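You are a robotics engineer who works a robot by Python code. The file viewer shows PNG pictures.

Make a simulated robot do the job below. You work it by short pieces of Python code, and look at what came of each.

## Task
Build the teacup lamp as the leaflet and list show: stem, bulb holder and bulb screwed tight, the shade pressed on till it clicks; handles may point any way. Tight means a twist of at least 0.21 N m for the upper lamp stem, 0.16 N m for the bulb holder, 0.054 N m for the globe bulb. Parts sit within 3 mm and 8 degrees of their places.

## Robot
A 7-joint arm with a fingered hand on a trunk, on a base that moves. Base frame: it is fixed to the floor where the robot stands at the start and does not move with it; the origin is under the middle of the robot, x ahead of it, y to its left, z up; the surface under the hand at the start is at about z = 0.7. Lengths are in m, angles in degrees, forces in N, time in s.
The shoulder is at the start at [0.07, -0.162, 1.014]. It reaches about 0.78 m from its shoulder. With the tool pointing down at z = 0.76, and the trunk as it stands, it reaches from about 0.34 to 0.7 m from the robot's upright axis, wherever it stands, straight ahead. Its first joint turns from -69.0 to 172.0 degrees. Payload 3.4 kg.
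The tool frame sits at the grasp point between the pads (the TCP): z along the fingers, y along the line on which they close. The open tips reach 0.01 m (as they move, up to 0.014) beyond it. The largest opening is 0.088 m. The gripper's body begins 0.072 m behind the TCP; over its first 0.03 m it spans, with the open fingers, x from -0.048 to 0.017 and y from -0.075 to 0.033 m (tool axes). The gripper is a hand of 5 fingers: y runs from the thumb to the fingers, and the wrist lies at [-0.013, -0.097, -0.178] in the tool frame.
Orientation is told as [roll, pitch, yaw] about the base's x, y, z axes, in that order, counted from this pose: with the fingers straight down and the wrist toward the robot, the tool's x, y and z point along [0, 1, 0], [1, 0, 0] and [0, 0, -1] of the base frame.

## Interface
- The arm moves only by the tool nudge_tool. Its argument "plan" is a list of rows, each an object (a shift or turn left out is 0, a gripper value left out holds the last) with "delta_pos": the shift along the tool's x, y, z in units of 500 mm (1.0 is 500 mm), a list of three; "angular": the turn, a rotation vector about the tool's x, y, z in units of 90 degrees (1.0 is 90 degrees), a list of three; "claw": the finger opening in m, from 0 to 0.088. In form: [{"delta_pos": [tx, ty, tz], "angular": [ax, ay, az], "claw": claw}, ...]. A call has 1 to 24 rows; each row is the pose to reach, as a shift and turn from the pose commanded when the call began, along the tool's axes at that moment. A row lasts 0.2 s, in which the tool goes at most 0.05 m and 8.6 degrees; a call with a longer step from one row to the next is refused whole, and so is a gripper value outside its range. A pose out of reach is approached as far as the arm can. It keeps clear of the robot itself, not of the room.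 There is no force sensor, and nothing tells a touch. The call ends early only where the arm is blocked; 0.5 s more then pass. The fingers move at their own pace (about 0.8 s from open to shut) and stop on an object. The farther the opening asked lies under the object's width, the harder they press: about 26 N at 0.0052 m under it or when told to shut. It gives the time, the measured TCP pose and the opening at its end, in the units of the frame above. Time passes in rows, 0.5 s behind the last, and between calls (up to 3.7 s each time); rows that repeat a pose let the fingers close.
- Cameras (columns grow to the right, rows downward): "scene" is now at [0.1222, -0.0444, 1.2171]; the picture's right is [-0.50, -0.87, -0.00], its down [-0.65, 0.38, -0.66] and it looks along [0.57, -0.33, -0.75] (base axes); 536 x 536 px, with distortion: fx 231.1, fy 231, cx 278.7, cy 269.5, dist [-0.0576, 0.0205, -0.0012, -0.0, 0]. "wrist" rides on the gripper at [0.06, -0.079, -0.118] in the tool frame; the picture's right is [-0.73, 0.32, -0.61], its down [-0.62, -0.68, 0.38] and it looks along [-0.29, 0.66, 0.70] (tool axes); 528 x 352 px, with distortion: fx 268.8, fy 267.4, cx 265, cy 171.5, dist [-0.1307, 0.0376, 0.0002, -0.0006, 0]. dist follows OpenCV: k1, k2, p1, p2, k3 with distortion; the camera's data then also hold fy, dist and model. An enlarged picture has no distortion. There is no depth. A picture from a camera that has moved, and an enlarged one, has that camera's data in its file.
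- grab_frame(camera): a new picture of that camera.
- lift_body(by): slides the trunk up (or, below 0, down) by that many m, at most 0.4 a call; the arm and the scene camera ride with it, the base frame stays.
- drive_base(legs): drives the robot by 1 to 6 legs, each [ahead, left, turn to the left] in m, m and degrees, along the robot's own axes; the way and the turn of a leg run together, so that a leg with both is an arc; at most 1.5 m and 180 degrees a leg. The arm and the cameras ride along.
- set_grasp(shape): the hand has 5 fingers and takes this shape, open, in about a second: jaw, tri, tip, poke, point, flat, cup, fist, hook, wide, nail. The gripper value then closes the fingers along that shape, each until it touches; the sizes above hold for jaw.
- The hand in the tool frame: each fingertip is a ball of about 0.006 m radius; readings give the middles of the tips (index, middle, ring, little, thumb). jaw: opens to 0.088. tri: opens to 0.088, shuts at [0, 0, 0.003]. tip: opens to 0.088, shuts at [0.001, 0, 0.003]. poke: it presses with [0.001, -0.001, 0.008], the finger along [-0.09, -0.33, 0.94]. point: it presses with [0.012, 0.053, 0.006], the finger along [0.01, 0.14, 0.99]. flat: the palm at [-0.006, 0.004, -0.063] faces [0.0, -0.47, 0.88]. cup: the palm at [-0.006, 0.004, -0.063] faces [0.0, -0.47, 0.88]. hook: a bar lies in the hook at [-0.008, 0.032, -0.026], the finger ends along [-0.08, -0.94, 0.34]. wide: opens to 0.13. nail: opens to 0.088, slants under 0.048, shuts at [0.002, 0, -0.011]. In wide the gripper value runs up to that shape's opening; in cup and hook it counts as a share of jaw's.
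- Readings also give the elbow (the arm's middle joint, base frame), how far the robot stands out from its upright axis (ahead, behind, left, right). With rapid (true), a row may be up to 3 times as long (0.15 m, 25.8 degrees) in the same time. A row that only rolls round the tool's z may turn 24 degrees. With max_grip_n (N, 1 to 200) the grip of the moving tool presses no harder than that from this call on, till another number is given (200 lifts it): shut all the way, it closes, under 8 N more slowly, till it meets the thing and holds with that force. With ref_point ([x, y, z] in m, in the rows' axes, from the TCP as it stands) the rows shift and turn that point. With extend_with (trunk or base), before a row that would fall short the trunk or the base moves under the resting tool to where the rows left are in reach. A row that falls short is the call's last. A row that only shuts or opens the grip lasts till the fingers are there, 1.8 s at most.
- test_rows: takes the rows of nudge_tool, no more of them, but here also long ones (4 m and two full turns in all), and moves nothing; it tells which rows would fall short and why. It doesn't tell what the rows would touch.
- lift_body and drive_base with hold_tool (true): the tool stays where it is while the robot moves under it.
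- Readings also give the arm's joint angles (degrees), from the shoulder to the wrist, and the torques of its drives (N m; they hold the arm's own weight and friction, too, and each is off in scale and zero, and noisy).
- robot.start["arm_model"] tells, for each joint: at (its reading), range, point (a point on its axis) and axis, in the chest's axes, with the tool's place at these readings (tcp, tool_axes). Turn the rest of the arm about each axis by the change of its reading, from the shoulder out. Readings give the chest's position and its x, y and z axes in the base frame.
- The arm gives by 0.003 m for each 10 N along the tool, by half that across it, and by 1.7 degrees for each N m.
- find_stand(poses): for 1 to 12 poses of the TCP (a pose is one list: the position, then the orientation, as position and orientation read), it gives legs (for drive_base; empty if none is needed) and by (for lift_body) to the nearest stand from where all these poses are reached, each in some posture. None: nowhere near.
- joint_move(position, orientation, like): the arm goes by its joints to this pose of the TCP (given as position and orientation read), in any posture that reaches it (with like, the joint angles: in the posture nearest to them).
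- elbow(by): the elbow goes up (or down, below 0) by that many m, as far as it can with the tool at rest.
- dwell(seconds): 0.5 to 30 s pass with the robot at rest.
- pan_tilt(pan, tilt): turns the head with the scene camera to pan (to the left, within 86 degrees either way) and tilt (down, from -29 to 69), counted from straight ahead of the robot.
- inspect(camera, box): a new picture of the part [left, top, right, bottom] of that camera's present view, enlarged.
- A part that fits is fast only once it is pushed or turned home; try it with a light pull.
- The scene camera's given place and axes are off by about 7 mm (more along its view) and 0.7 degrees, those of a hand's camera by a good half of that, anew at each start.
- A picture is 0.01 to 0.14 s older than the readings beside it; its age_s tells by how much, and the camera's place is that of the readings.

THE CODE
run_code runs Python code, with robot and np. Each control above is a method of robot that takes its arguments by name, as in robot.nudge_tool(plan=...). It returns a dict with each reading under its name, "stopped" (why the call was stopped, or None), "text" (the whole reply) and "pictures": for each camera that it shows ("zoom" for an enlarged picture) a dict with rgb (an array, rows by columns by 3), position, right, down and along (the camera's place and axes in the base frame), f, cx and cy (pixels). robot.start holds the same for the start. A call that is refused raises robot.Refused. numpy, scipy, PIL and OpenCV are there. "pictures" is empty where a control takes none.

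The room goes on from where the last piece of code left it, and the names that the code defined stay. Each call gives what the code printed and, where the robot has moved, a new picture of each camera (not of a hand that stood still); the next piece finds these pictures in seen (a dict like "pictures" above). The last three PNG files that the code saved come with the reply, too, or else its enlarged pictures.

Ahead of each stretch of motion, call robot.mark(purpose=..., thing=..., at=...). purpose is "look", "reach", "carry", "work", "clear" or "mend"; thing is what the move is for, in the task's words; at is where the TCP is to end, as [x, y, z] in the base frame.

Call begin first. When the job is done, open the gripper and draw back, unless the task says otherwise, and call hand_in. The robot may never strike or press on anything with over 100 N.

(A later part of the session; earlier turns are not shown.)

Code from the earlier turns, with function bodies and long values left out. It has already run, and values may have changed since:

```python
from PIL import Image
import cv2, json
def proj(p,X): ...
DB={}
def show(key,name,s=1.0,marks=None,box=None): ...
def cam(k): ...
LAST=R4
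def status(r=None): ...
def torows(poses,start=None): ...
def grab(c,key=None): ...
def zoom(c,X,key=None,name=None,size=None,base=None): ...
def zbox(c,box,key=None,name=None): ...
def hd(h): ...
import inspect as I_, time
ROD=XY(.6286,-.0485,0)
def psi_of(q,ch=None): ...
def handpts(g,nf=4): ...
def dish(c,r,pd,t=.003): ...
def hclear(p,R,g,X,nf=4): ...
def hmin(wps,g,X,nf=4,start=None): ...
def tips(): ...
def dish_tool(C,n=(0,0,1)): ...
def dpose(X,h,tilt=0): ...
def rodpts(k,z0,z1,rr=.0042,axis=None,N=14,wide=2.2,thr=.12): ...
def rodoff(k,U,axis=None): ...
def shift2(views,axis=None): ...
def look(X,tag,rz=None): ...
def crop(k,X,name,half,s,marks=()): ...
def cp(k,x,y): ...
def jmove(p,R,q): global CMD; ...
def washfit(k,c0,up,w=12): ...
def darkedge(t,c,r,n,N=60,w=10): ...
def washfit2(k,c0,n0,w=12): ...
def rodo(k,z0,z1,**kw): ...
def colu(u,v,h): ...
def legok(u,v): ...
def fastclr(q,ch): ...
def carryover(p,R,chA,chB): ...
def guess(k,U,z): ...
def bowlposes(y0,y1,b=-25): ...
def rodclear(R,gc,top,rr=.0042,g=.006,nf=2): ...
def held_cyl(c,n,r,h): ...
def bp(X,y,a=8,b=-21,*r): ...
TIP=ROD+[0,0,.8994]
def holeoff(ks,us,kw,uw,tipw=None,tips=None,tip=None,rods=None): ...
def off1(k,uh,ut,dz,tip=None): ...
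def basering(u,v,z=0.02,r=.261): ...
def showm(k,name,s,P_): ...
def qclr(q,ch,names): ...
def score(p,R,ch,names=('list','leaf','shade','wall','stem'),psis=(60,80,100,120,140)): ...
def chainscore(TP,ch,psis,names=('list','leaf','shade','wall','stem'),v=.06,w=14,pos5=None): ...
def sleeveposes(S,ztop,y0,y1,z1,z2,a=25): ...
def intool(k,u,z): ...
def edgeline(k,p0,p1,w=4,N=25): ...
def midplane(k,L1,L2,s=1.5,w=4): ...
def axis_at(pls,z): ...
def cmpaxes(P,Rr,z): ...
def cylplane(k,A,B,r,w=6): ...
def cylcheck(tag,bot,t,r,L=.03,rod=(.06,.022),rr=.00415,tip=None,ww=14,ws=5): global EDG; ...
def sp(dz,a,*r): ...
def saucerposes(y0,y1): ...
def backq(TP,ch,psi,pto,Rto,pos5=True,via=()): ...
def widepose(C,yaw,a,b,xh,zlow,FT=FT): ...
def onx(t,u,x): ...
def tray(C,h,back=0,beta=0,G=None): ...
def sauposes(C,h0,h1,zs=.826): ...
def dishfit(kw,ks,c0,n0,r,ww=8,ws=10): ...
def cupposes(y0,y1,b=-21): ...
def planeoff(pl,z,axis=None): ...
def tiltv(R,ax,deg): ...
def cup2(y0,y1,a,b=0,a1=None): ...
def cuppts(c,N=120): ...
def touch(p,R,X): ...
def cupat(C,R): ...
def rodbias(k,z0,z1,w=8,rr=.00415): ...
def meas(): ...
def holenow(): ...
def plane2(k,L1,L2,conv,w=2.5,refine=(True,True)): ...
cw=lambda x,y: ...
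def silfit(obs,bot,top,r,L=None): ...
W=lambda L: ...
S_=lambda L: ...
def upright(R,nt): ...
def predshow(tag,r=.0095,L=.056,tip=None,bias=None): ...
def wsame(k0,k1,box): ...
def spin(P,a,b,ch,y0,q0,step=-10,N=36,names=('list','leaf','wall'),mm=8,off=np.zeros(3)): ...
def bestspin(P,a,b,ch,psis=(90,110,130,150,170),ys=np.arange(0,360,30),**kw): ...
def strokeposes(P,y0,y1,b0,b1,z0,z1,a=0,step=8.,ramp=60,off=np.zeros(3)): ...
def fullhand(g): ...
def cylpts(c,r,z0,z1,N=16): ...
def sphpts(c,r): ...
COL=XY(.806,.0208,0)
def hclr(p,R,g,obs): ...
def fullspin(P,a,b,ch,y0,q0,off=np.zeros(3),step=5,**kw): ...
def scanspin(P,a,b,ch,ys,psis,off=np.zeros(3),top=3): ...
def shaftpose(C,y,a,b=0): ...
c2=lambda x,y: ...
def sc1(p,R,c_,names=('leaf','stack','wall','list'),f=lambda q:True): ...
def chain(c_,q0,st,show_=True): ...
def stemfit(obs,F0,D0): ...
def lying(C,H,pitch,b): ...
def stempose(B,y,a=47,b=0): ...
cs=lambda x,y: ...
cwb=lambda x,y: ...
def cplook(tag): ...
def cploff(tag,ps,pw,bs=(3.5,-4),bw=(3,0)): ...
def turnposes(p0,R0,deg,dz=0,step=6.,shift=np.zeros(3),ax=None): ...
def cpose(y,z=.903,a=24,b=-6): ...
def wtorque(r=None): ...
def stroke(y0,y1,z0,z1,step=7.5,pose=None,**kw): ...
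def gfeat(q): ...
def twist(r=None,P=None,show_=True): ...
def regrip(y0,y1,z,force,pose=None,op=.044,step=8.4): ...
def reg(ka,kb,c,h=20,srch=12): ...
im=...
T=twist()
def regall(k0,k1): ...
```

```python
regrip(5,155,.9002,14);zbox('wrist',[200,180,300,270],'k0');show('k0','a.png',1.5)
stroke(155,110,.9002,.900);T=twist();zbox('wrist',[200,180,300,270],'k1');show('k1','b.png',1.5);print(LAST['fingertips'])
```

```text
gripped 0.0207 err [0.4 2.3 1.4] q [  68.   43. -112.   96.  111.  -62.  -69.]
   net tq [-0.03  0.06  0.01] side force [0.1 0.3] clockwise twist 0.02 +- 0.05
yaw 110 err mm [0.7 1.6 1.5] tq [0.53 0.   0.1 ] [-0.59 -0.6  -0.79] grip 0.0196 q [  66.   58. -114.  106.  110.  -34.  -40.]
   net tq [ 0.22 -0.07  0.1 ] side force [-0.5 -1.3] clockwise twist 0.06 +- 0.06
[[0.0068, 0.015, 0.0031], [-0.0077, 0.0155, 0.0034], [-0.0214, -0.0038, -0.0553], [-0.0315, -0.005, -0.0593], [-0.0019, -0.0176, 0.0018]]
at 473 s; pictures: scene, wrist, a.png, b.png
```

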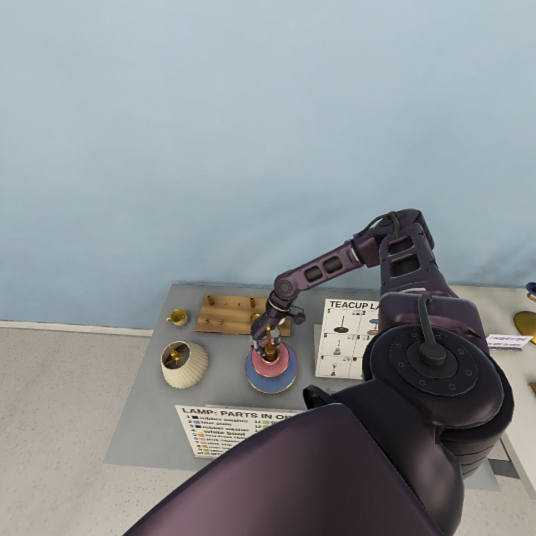

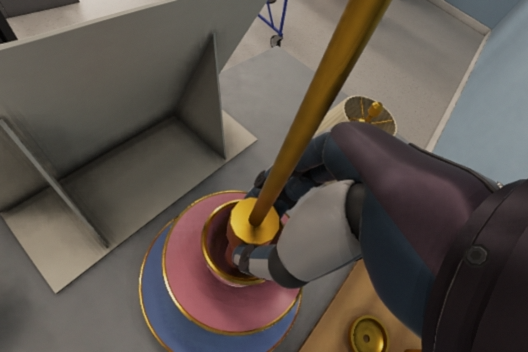

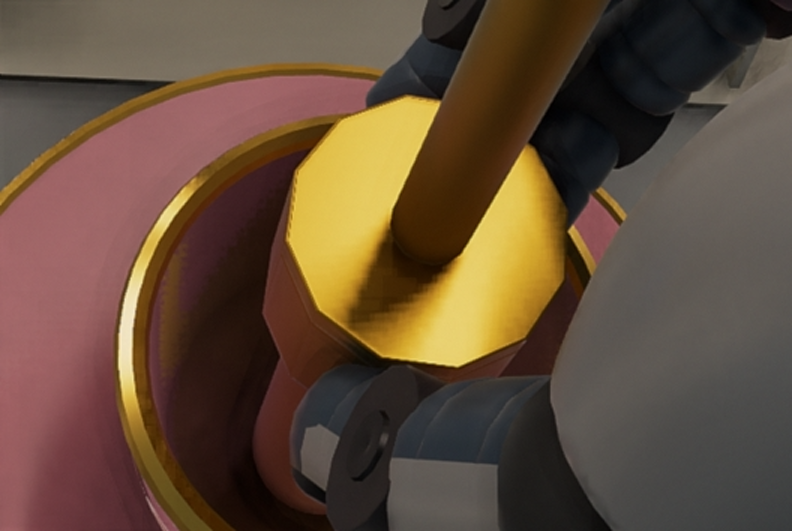

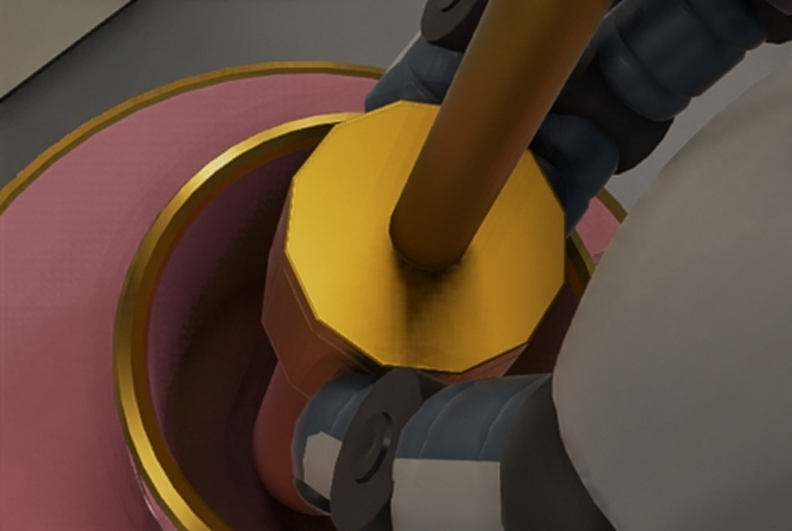

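```python
stroke(110,45,.900,.8997);T=twist();zbox('wrist',[200,180,300,270],'k1');show('k1','a.png',1.5);print(LAST['fingertips'])
if T<.2:
    stroke(45,5,.8997,.8995);twist();zbox('wrist',[200,180,300,270],'k2');show('k2','b.png',1.5);print(LAST['fingertips'])
```

```text
yaw 45 err mm [ 1.6 -0.5  1.2] tq [0.28 1.61 0.19] [-0.42  0.45 -0.79] grip 0.0197 q [ 20.  69. -75. 126.   8. -34.  87.]
   net tq [0.47 1.23 0.19] side force [-5.9 -3.5] clockwise twist 0.04 +- 0.05
[[0.0068, 0.015, 0.0031], [-0.0073, 0.0152, 0.0028], [-0.0214, -0.0038, -0.0553], [-0.0315, -0.005, -0.0593], [-0.0011, -0.0179, 0.0021]]
yaw 5 err mm [-0.5 -1.2  0.8] tq [-0.28  1.33  0.18] [-0.17  0.61 -0.79] grip 0.0199 q [  3.  58. -64. 134. -14. -71. 122.]
   net tq [0.2  1.23 0.18] side force [-6.2 -1.5] clockwise twist 0.10 +- 0.05
[[0.0072, 0.0156, 0.0027], [-0.008, 0.0153, 0.0026], [-0.0214, -0.0038, -0.0553], [-0.0315, -0.005, -0.0593], [-0.0004, -0.018, 0.0015]]
at 477 s; pictures: scene, wrist, a.png, b.png
```

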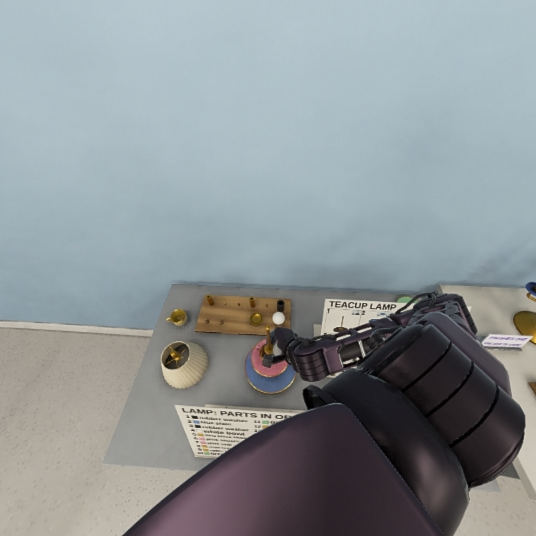

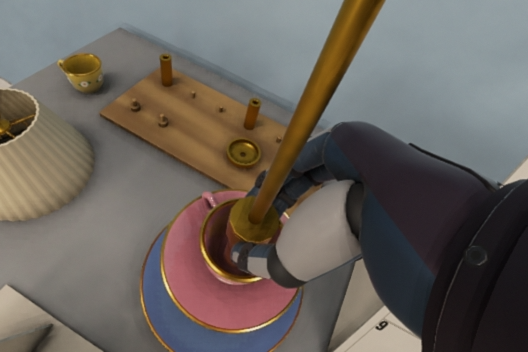

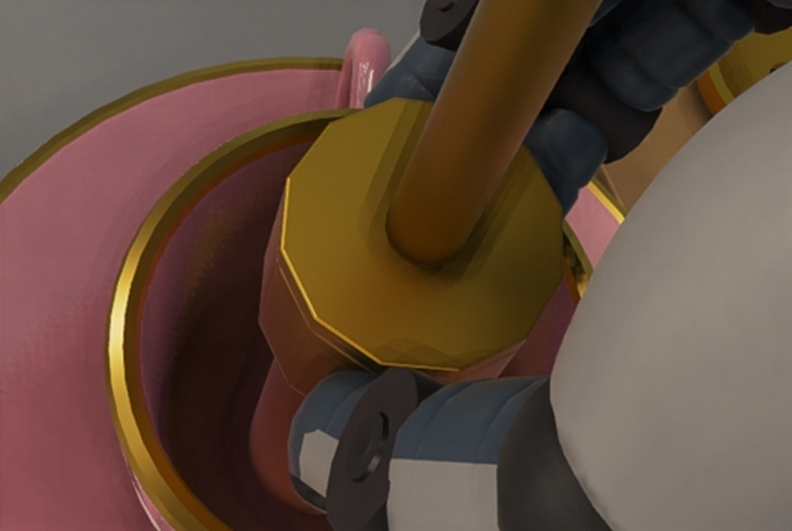

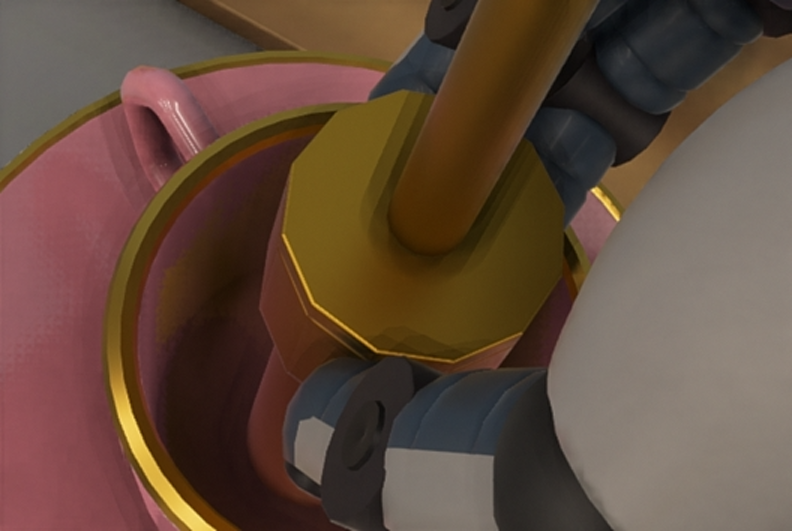

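```python
grab('scene','k11_s');zoom('scene',TIP,'k11_sz',base=DB['k11_s'],size=90)
regall('k10_sz','k11_sz');regall('k2_sz','k11_sz')
for k in ('k2_sz','k9_sz','k10_sz','k11_sz'): print(k,np.round(DB[k]['position'],4))
zbox('wrist',[215,200,285,270],'k11_w');show('k11_w','a.png',2)
```

```text
k10_sz k11_sz [('top', [-1.75, 1.88], 0.97), ('handle', [-1.25, 0.88], 0.97), ('sau far', [0.0, 0.12], 0.98), ('sau near', [-1.0, 0.88], 0.99), ('plate', [-1.25, 0.25], 0.99), ('collar', [-0.75, 0.5], 1.0)]
k2_sz k11_sz [('top', [0.0, 2.38], 0.96), ('handle', [-0.12, -0.12], 0.98), ('sau far', [-0.12, -0.12], 0.98), ('sau near', [0.0, -0.12], 1.0), ('plate', [0.0, -0.12], 1.0), ('collar', [0.0, 0.0], 1.0)]
k2_sz [ 0.3726 -0.2172  1.5196]
k9_sz [ 0.3715 -0.2165  1.5195]
k10_sz [ 0.3722 -0.2162  1.5194]
k11_sz [ 0.3723 -0.2173  1.5198]
at 477 s; pictures: a.png
```

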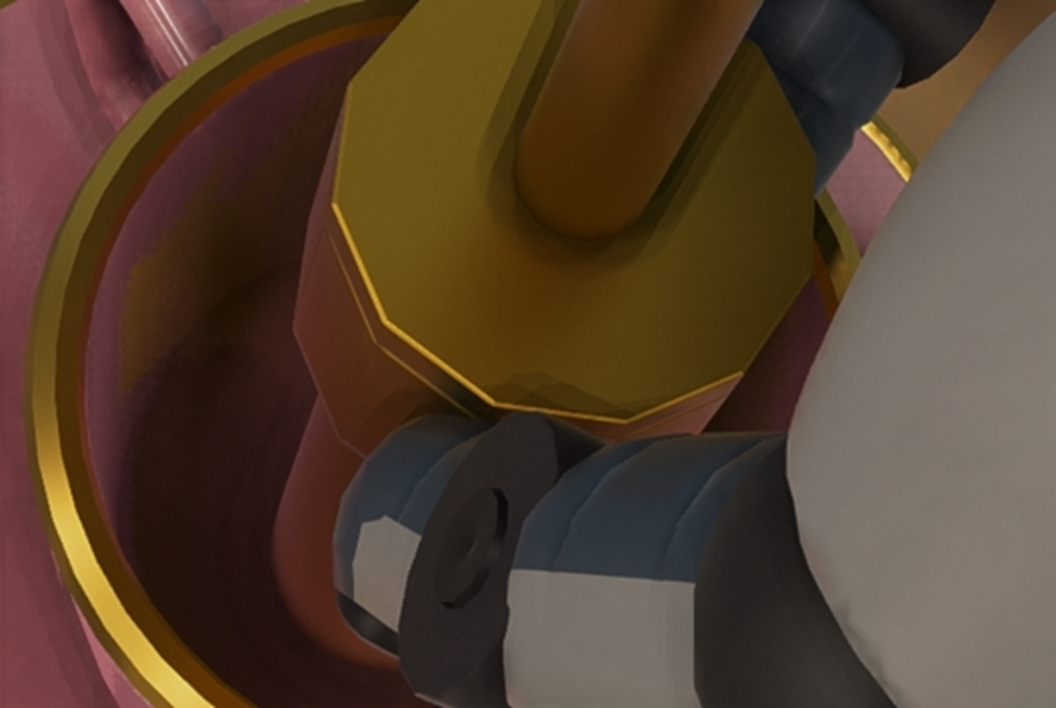

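```python
def fullstroke(z,force=14,lim=.2,dz=-.0005):
    regrip(5,155,z,force);zbox('wrist',[200,180,300,270],'k0');show('k0','a.png',1.5)
    stroke(155,110,z,z+dz*.3);T=twist();zbox('wrist',[200,180,300,270],'k1');show('k1','b.png',1.5)
    if T<lim:
        stroke(110,45,z+dz*.3,z+dz*.75);T=twist();zbox('wrist',[200,180,300,270],'k1');show('k1','b.png',1.5)
        if T<lim: stroke(45,5,z+dz*.75,z+dz);T=twist();zbox('wrist',[200,180,300,270],'k2');show('k2','c.png',1.5)
    print(LAST['fingertips']);return T
fullstroke(.8995)
```

```text
gripped 0.0203 err [-1.6  0.9  2. ] q [  68.   43. -112.   96.  110.  -62.  -68.]
   net tq [ 0.02  0.14 -0.  ] side force [0.6 0.3] clockwise twist 0.01 +- 0.05
yaw 110 err mm [-1.7  1.4  2.1] tq [0.41 0.26 0.06] [-0.59 -0.61 -0.79] grip 0.0193 q [  66.   58. -113.  106.  110.  -34.  -40.]
   net tq [0.1  0.19 0.06] side force [ 0.8 -0.5] clockwise twist 0.06 +- 0.06
yaw 45 err mm [0.5 0.3 2. ] tq [0.14 0.63 0.11] [-0.42  0.46 -0.78] grip 0.0189 q [ 19.  69. -75. 126.   7. -34.  87.]
   net tq [0.33 0.26 0.11] side force [-2.8  0.2] clockwise twist 0.11 +- 0.05
yaw 5 err mm [ 1.  -0.3  2.1] tq [-0.51  0.7   0.14] [-0.17  0.62 -0.78] grip 0.0188 q [  3.  58. -64. 134. -14. -71. 122.]
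   net tq [-0.03  0.6   0.14] side force [-2.9 -1.4] clockwise twist 0.09 +- 0.05
[[0.0076, 0.0144, 0.0036], [-0.0088, 0.0155, 0.0026], [-0.0206, -0.0029, -0.0555], [-0.0313, -0.0047, -0.059], [-0.0011, -0.0173, 0.0026]]
at 492 s; pictures: scene, wrist, a.png, b.png, c.png
```

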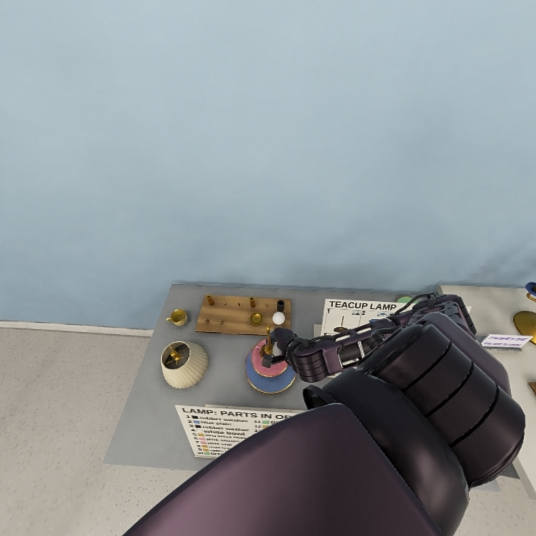

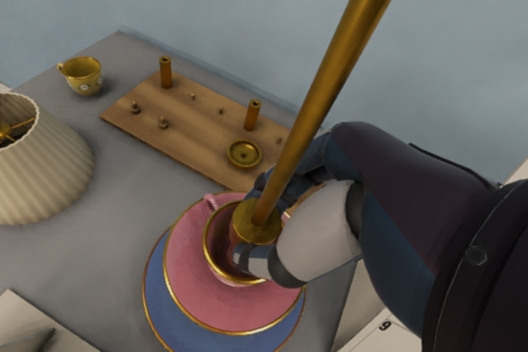

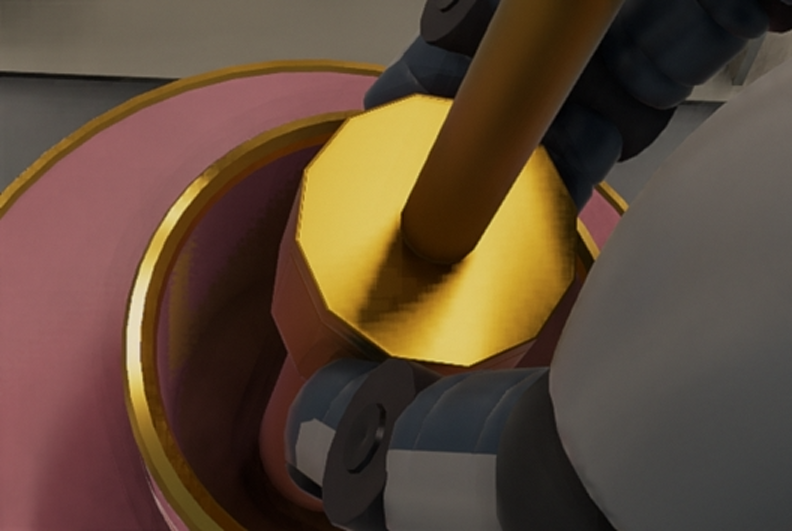

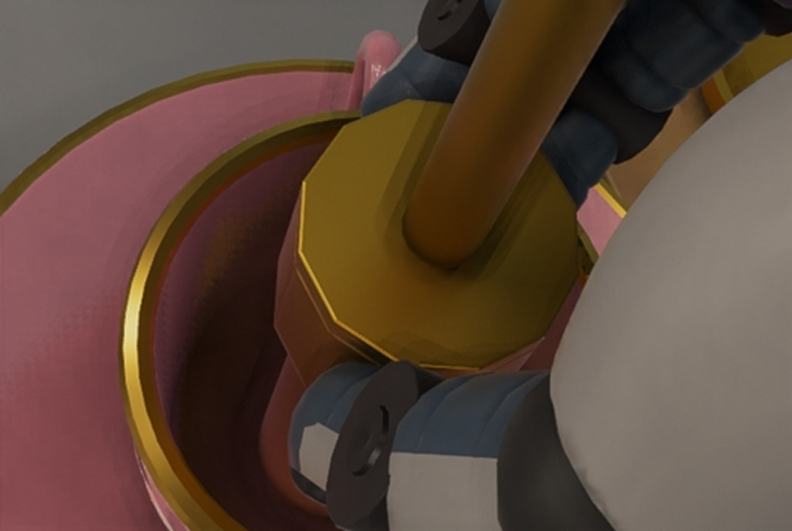

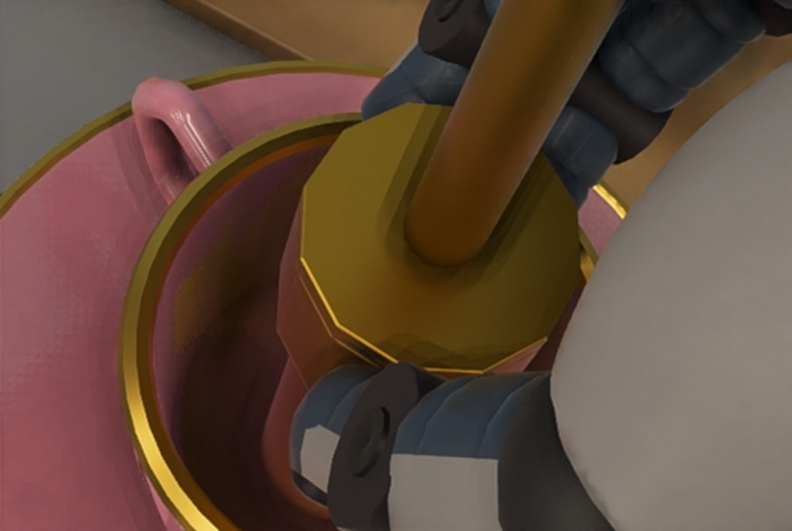

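```python
import time
status()
```

```text
t 492.1 stop None pos [ 0.5778 -0.2552  0.9011] uv [ 0.6297 -0.0499  0.9011] ori [24.4, 5.4, -14.4] grip 0.0188 tri
  q [2.8, 57.8, -64.5, 133.6, -14.3, -70.8, 122.4] tq [2.4, 4.34, 1.95, 4.69, -0.51, 0.7, 0.14] elbow uv [ 0.6211 -0.3816  1.1355] base [0.2444, -0.2078, 17.8] chest z 1.3214
  meas-cmd mm [ 0.8 -0.6  2.1] deg [ 0.24 -0.68 -0.14]
at 492 s; pictures: none, as the robot has not moved
```

```python
robot.mark(purpose='work',thing='upper lamp stem',at=[float(x) for x in cpose(5,.8985)[0]])
T=fullstroke(.8988,force=16,lim=.22)
look(ROD+[0,0,.96],'k12')
regall('k11_sz','k12_sz')
```

```text
gripped 0.0199 err [-1.1  2.2 -0.6] q [  69.   42. -114.   95.  112.  -61.  -70.]
   net tq [-0.25 -0.26 -0.01] side force [-1.8  0.5] clockwise twist -0.02 +- 0.05
yaw 110 err mm [ 0.6  1.3 -0.3] tq [0.62 0.07 0.01] [-0.6  -0.61 -0.79] grip 0.0189 q [  66.   57. -114.  105.  110.  -34.  -41.]
   net tq [0.32 0.01 0.01] side force [ 0.5 -2.7] clockwise twist -0.09 +- 0.06
yaw 45 err mm [ 1.7 -0.3 -0.5] tq [0.08 1.66 0.29] [-0.42  0.44 -0.79] grip 0.0189 q [ 20.  69. -75. 126.   9. -34.  86.]
   net tq [0.27 1.28 0.29] side force [-4.1 -5.2] clockwise twist 0.11 +- 0.05
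yaw 5 err mm [-0.4 -1.2  0.6] tq [-0.21  2.    0.14] [-0.16  0.61 -0.79] grip 0.0191 q [  2.  57. -64. 134. -14. -71. 121.]
   net tq [0.27 1.9  0.14] side force [-9.1 -2.2] clockwise twist -0.01 +- 0.05
[[0.007, 0.0155, 0.0021], [-0.0079, 0.0152, 0.0026], [-0.0209, -0.0039, -0.0547], [-0.0311, -0.0047, -0.0608], [-0.0026, -0.0167, 0.0027]]
k11_sz k12_sz [('top', [6.0, -6.0], 0.09), ('handle', [6.0, -6.0], 0.03), ('sau far', [-4.0, -4.5], -0.11), ('sau near', [-6.0, 6.0], 0.19), ('plate', [-1.25, -4.88], 0.12), ('collar', [6.0, -1.5], 0.46)]
at 507 s; pictures: scene, wrist, a.png, b.png, c.png
```

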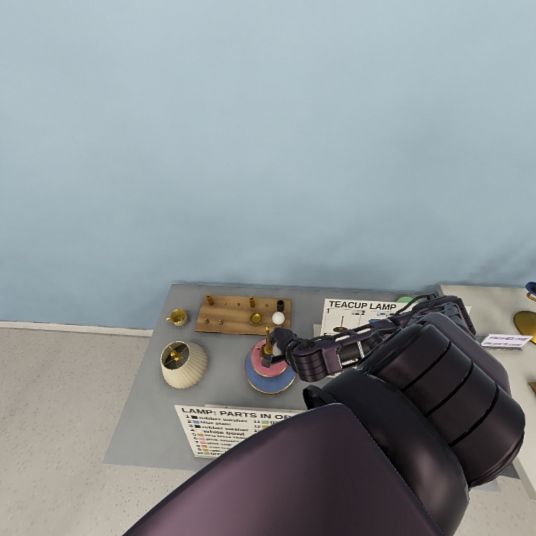

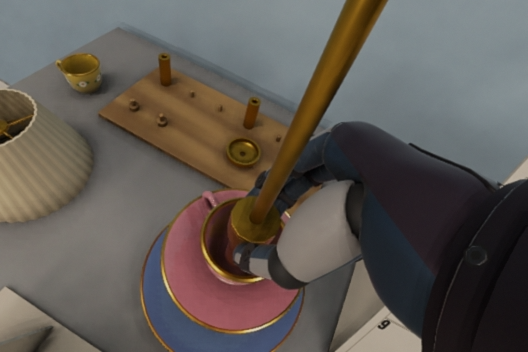

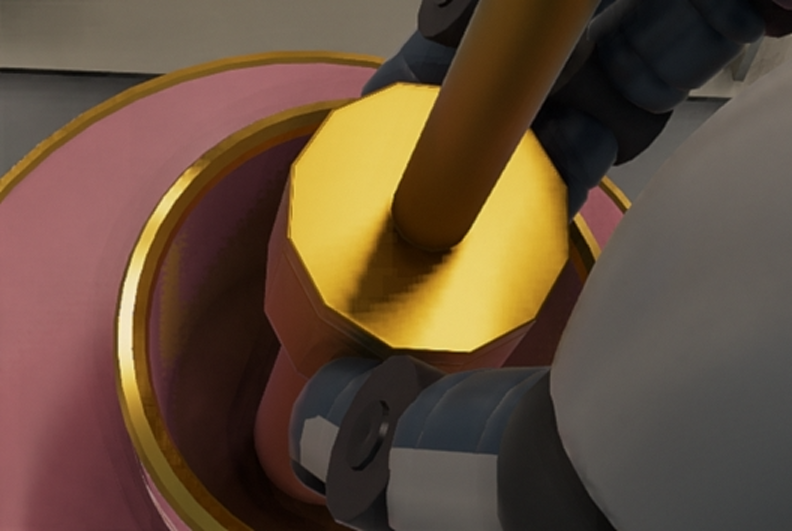

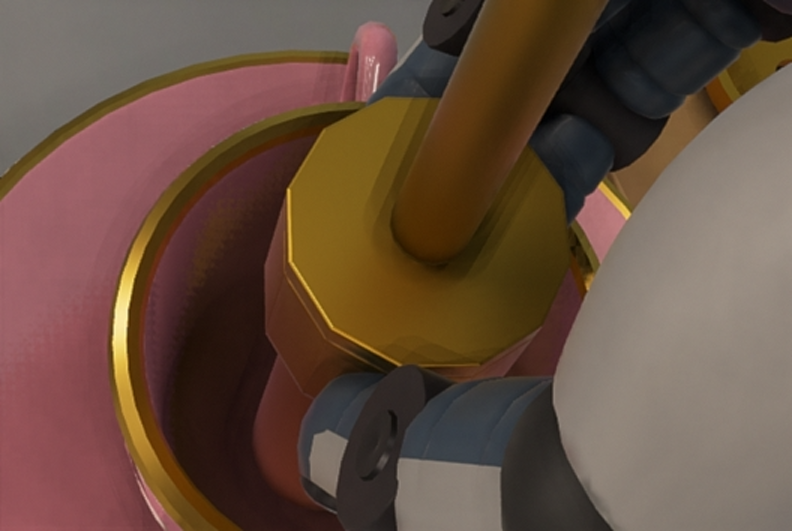

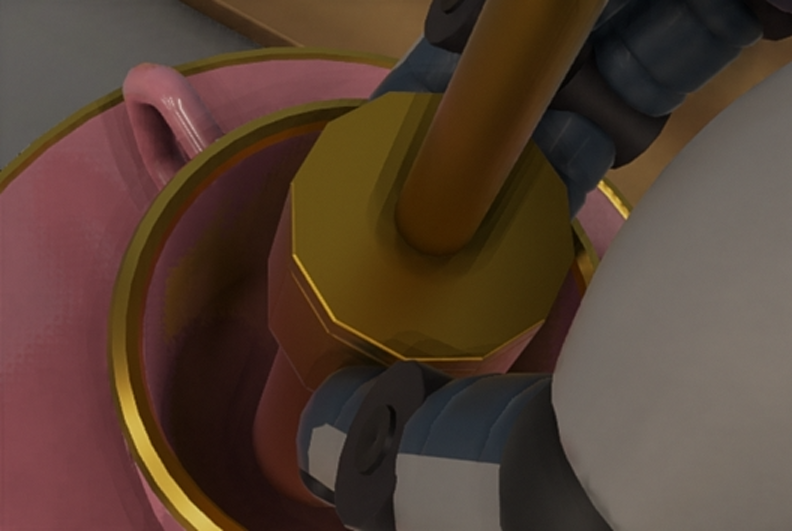

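```python
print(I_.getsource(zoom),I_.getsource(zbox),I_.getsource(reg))
for k in ['k9_sz','k10_sz','k11_sz','k12_sz']:
    if k in DB: d=DB[k];print(k,{n:(np.round(v,4).tolist() if n!='rgb' else v.shape) for n,v in d.items() if n in('rgb','position','along','f','cx','cy')})
show('k11_sz','a.png',1.5);show('k12_sz','b.png',1.5)
```

```text
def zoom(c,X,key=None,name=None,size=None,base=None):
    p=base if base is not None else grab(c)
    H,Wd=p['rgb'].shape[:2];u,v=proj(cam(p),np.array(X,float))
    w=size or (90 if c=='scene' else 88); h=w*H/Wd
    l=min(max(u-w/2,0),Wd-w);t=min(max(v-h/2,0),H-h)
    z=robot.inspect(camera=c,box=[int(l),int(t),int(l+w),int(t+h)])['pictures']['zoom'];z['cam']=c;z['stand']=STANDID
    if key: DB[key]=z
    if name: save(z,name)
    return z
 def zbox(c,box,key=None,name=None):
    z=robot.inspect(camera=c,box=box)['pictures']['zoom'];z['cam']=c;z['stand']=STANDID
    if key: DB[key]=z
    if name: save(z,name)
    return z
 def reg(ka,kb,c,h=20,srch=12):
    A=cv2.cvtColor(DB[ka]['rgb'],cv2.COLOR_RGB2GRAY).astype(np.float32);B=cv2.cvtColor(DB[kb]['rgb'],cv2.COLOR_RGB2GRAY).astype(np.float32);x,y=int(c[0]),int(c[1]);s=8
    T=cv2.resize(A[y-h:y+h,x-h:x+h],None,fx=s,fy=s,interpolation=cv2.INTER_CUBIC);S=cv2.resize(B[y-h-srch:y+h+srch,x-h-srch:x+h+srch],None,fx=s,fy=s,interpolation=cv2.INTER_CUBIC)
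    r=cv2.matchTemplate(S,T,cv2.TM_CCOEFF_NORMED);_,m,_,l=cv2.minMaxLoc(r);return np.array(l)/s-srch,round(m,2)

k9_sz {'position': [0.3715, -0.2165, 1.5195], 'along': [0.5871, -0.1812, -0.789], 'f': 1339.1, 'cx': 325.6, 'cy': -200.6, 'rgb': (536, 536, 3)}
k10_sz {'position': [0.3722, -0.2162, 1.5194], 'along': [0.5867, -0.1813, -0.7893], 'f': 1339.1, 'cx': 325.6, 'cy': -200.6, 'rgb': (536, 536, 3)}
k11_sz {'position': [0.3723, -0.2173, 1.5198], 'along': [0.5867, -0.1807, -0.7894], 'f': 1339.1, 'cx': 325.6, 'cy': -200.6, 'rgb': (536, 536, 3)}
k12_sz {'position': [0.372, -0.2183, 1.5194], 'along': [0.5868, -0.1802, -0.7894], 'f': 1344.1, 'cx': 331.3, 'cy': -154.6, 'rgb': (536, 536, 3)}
at 507 s; pictures: a.png, b.png
```

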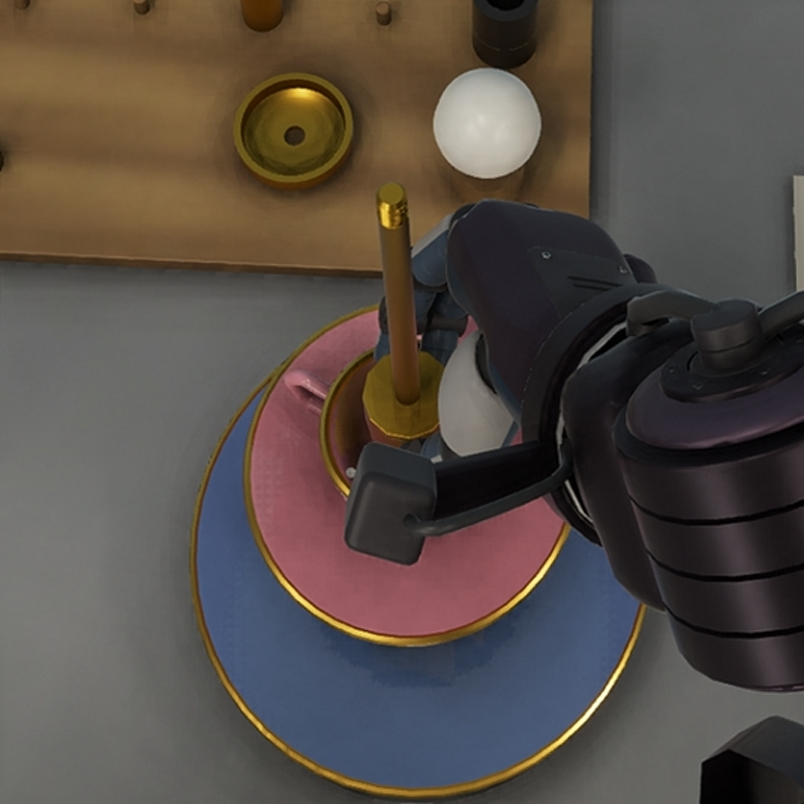

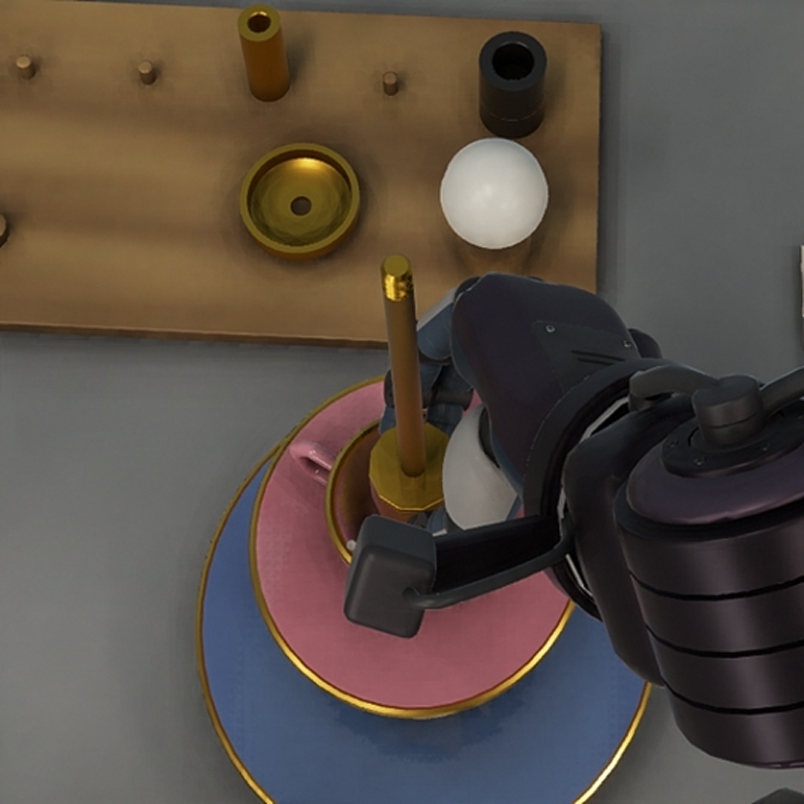

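```python
def szk(k): return zoom('scene',ROD+[0,0,.91],k,size=90)
import re
szk('k12_sz');regall('k11_sz','k12_sz')
for i,z in ((13,.8984),(14,.8980)):
    T=fullstroke(z,force=16,lim=.22)
    szk(f'k{i}_sz');regall(f'k{i-1}_sz',f'k{i}_sz')
    if T>.2: break
```

```text
k11_sz k12_sz [('top', [-2.12, 6.0], 0.95), ('handle', [-1.25, 5.75], 0.97), ('sau far', [-0.75, 5.5], 0.98), ('sau near', [-1.38, 5.88], 1.0), ('plate', [-1.12, 6.0], 0.99), ('collar', [-0.75, 5.75], 0.99)]
gripped 0.0215 err [ 1.2  0.9 -1.5] q [  69.   42. -113.   96.  111.  -61.  -69.]
   net tq [ 0.01  0.06 -0.01] side force [0.3 0.1] clockwise twist -0.01 +- 0.05
yaw 110 err mm [-0.1  1.7 -1.2] tq [0.48 0.15 0.11] [-0.61 -0.6  -0.79] grip 0.0202 q [  67.   57. -115.  105.  110.  -33.  -41.]
   net tq [0.18 0.08 0.11] side force [ 0.1 -0.9] clockwise twist 0.10 +- 0.06
yaw 45 err mm [ 0.5  0.3 -0.9] tq [0.   1.45 0.27] [-0.42  0.44 -0.79] grip 0.0198 q [ 21.  69. -76. 126.   9. -34.  87.]
   net tq [0.19 1.07 0.27] side force [-3.1 -4.7] clockwise twist 0.12 +- 0.05
yaw 5 err mm [ 0.5 -0.4 -0.6] tq [-0.56  1.14  0.15] [-0.17  0.61 -0.78] grip 0.0204 q [  3.  58. -64. 133. -14. -70. 122.]
   net tq [-0.08  1.04  0.15] side force [-4.7 -2.5] clockwise twist 0.04 +- 0.05
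[[0.0071, 0.0148, 0.0028], [-0.008, 0.0151, 0.0029], [-0.0206, -0.0036, -0.0554], [-0.0309, -0.0046, -0.0599], [-0.0011, -0.0176, 0.002]]
k12_sz k13_sz [('top', [3.12, 0.38], 0.97), ('handle', [1.75, 0.0], 0.97), ('sau far', [1.38, 0.12], 0.98), ('sau near', [2.0, 0.12], 0.99), ('plate', [1.75, 0.25], 0.99), ('collar', [1.25, -0.25], 1.0)]
gripped 0.0209 err [-0.2  1.8  1. ] q [  68.   42. -113.   95.  111.  -62.  -69.]
   net tq [ 0.14 -0.2  -0.01] side force [-0.2 -1.2] clockwise twist -0.07 +- 0.05
yaw 110 err mm [0.2 2.2 0.1] tq [ 0.88 -0.17  0.2 ] [-0.61 -0.61 -0.79] grip 0.0194 q [  67.   57. -115.  105.  111.  -34.  -41.]
   net tq [ 0.58 -0.24  0.2 ] side force [-1.2 -3.8] clockwise twist 0.08 +- 0.06
yaw 45 err mm [ 1.5 -1.2  0.3] tq [0.21 1.51 0.35] [-0.42  0.44 -0.79] grip 0.0202 q [ 20.  69. -75. 126.   9. -34.  86.]
   net tq [0.39 1.13 0.35] side force [-4.5 -4.3] clockwise twist 0.22 +- 0.05
[[0.0067, 0.0158, 0.0023], [-0.0071, 0.0154, 0.003], [-0.0206, -0.0046, -0.0553], [-0.0304, -0.0056, -0.0598], [-0.0014, -0.0183, 0.0017]]
k13_sz k14_sz [('top', [-0.75, 2.0], 0.69), ('handle', [-1.25, 1.5], 0.34), ('sau far', [-6.0, -6.0], 0.29), ('sau near', [-0.88, 1.0], 0.99), ('plate', [-1.38, 0.25], 0.99), ('collar', [-0.5, 0.75], 0.99)]
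at 533 s; pictures: scene, wrist, c.png, a.png, b.png
```

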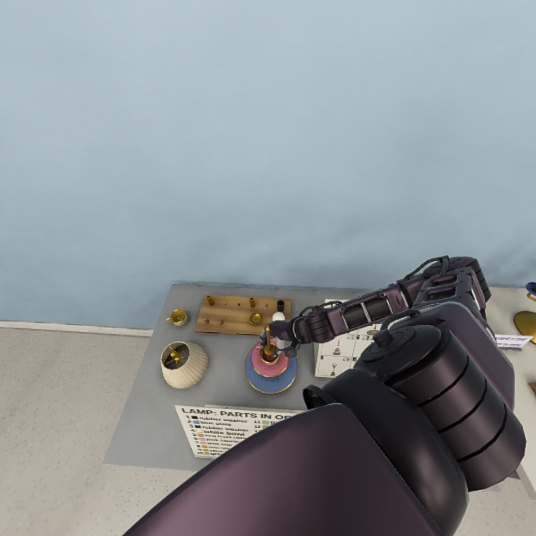

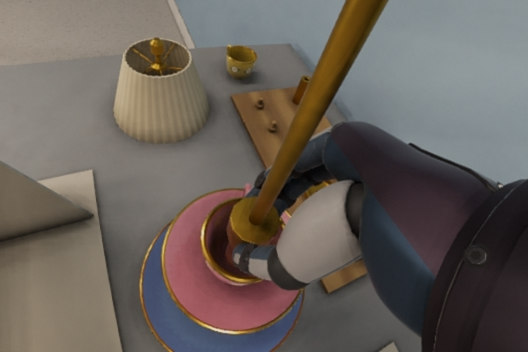

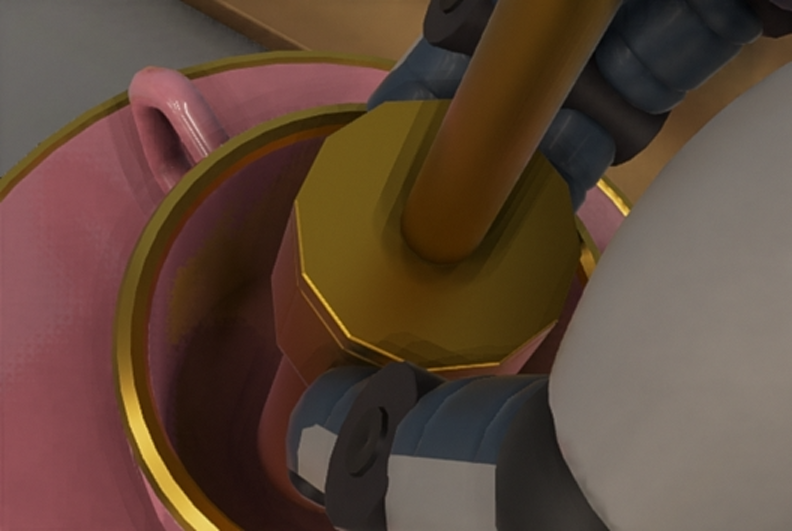

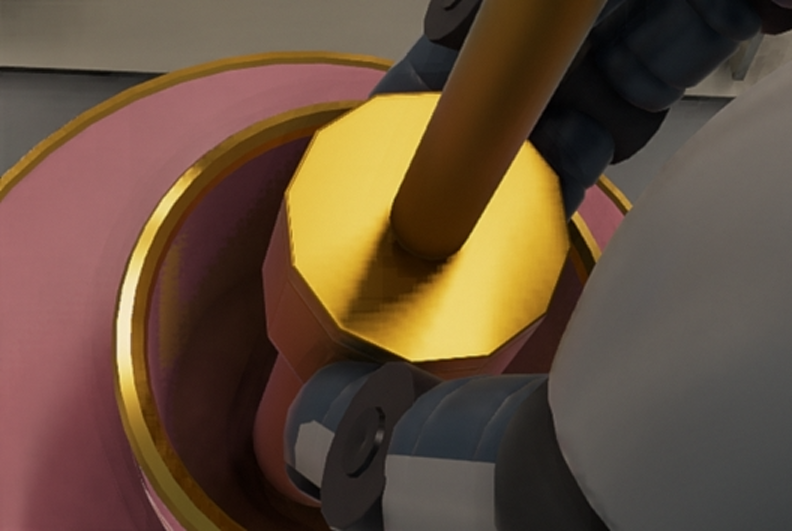

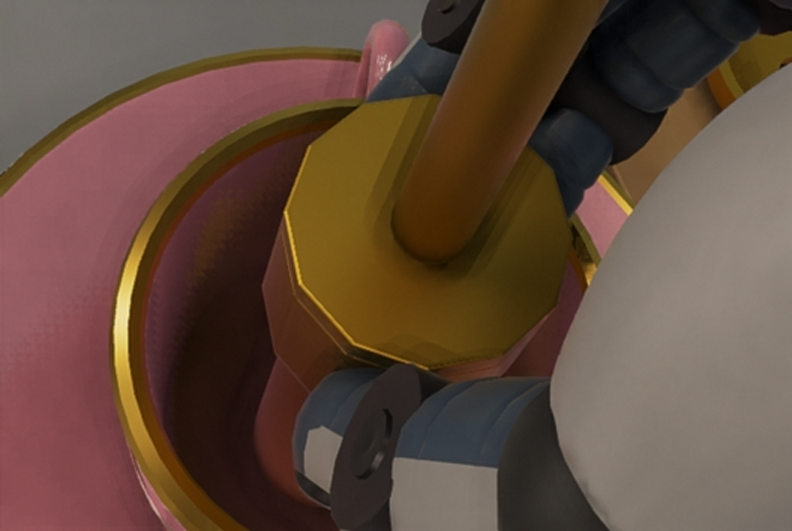

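```python
stroke(45,25,.8977,.8976);T=twist();zbox('wrist',[200,180,300,270],'k1');show('k1','a.png',1.5)
if T<.4:
    stroke(25,5,.8976,.8975);T=twist();zbox('wrist',[200,180,300,270],'k2');show('k2','b.png',1.5)
szk('k14_sz');regall('k13_sz','k14_sz');show('k14_sz','c.png',1.5)
```

```text
yaw 25 err mm [ 0.8 -1.5 -0.2] tq [0.02 1.41 0.32] [-0.31  0.57 -0.79] grip 0.0194 q [  7.  65. -66. 131.  -6. -51. 107.]
   net tq [0.38 1.19 0.32] side force [-6.1 -2.6] clockwise twist 0.23 +- 0.05
yaw 5 err mm [-1.3 -1.   0.9] tq [-0.39  0.68  0.34] [-0.17  0.61 -0.78] grip 0.0199 q [  2.  58. -64. 133. -14. -70. 121.]
   net tq [0.09 0.58 0.34] side force [-3.6 -1.3] clockwise twist 0.34 +- 0.05
k13_sz k14_sz [('top', [-0.12, 1.62], 0.97), ('handle', [2.25, -1.25], 0.94), ('sau far', [0.88, 0.38], 0.98), ('sau near', [0.0, 0.5], 0.99), ('plate', [-0.5, 0.0], 0.99), ('collar', [0.0, 0.75], 1.0)]
at 535 s; pictures: scene, wrist, a.png, b.png, c.png
```

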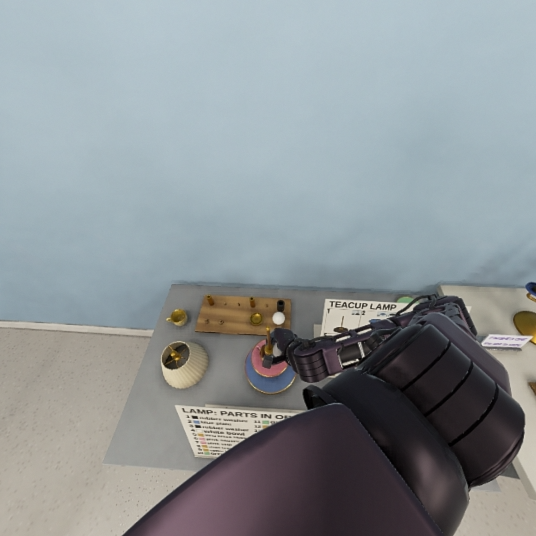

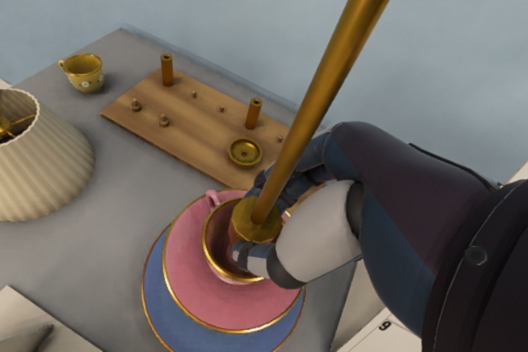

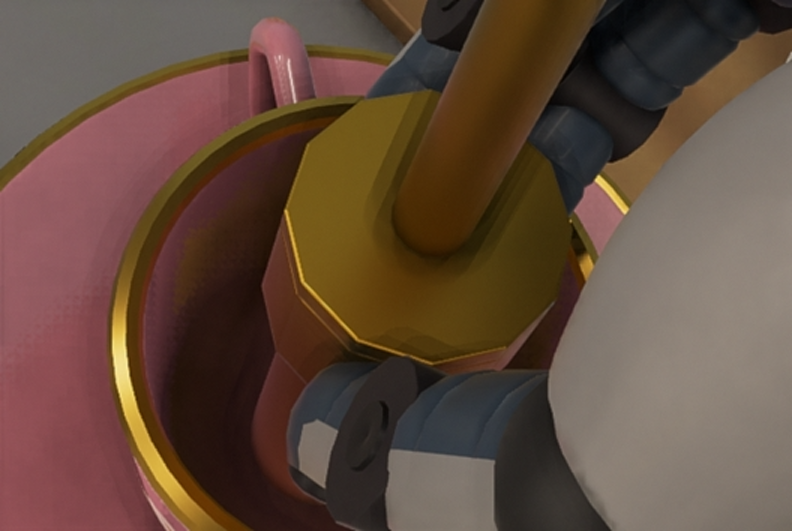

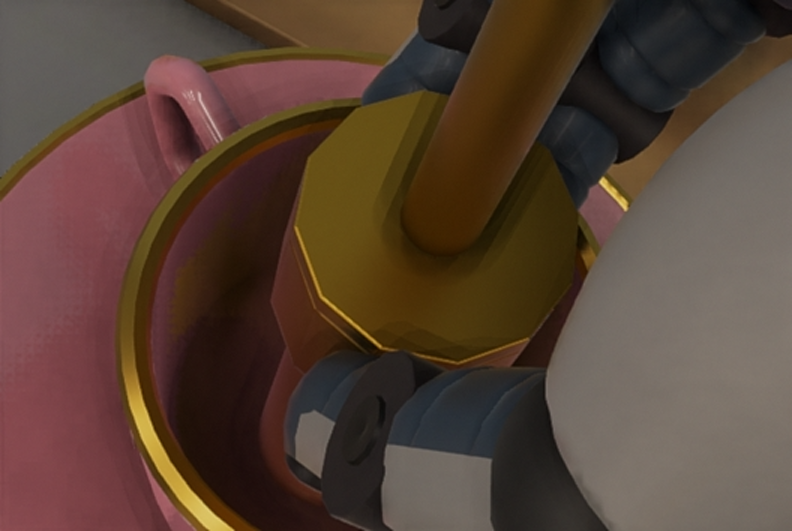

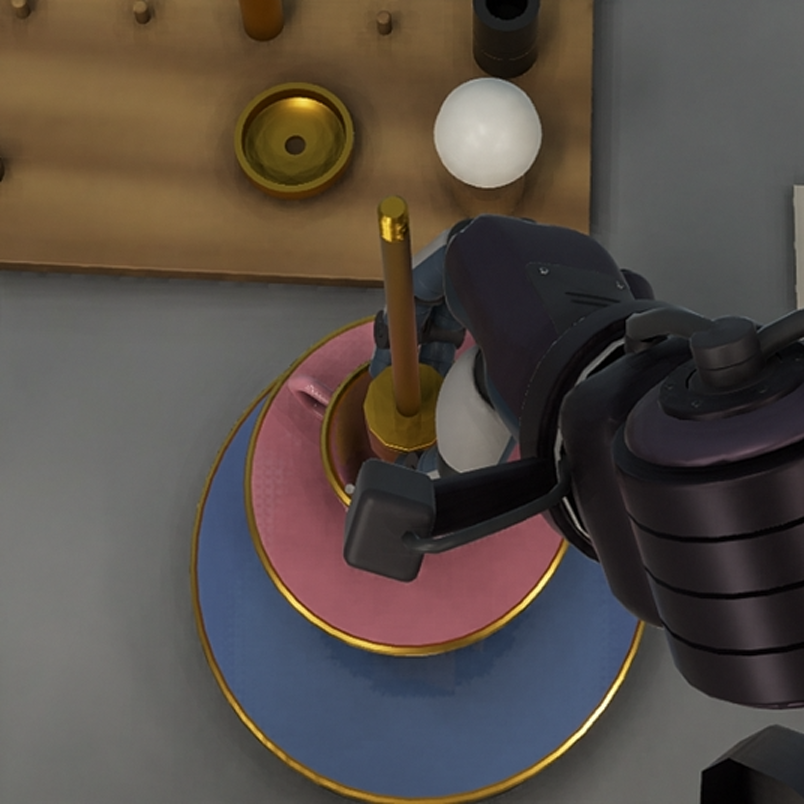

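```python
print([j['range'] for j in robot.start['arm_model']['joints']] if 'joints' in robot.start['arm_model'] else robot.start['arm_model'].keys())
for y in (-3,-8,-15):
    print(y,robot.test_rows(plan=torows([(*cpose(5+(y-5)*s,.8975),None) for s in (.33,.66,1)]))['text'][:200])
```

```text
dict_keys(['at', 'range', 'point', 'axis', 'slides', 'tcp', 'tool_axes'])
-3 every row is in reach
fingertips at the last pose, as now bent (base frame): [[0.595, -0.251, 0.897], [0.589, -0.264, 0.89], [0.561, -0.292, 0.939], [0.556, -0.301, 0.939], [0.561, -0.246, 0.898]]
-8 every row is in reach
fingertips at the last pose, as now bent (base frame): [[0.595, -0.253, 0.897], [0.587, -0.265, 0.89], [0.558, -0.29, 0.939], [0.552, -0.299, 0.939], [0.562, -0.244, 0.898]]
-15 every row is in reach
fingertips at the last pose, as now bent (base frame): [[0.594, -0.255, 0.896], [0.586, -0.267, 0.89], [0.553, -0.287, 0.939], [0.546, -0.296, 0.939], [0.563, -0.243, 0.897]]
at 535 s; pictures: scene, wrist
```

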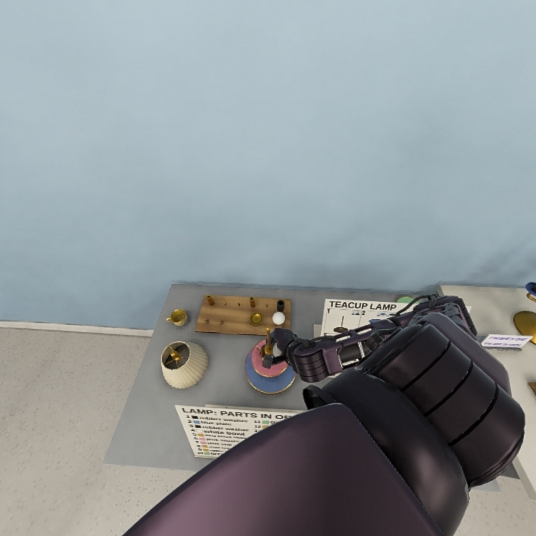

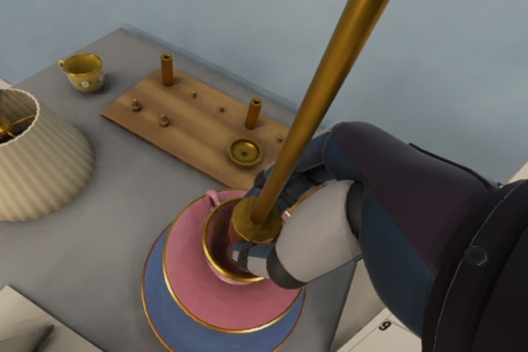

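```python
print(robot.start['arm_model']['range'])
stroke(5,-5,.8975,.8975,step=5);T=twist();zbox('wrist',[200,180,300,270],'k3');show('k3','b.png',1.5)
szk('k15_sz');regall('k14_sz','k15_sz');show('k15_sz','c.png',1.5);print(LAST['fingertips'])
```

```text
[[-66.0, 170.0], [-23.0, 147.0], [-147.0, 147.0], [2.0, 144.0], [-164.0, 164.0], [-81.0, 81.0], [-172.0, 172.0]]
yaw -5 err mm [-1.5 -0.8  0.7] tq [-0.2   0.61  0.29] [-0.09  0.62 -0.78] grip 0.0199 q [ -1.  53. -61. 134. -17. -79. 126.]
   net tq [0.31 0.55 0.29] side force [-3.9  0.3] clockwise twist 0.34 +- 0.05
k14_sz k15_sz [('top', [0.0, -0.62], 0.98), ('handle', [0.0, -0.5], 0.98), ('sau far', [-0.5, -0.12], 0.98), ('sau near', [-0.12, -0.62], 0.99), ('plate', [0.12, -0.38], 0.99), ('collar', [0.0, -0.12], 1.0)]
[[0.0077, 0.0162, 0.0034], [-0.0087, 0.0164, 0.0031], [-0.0206, -0.0046, -0.0553], [-0.0304, -0.0056, -0.0598], [0.0003, -0.0171, 0.002]]
at 536 s; pictures: scene, wrist, b.png, c.png
```

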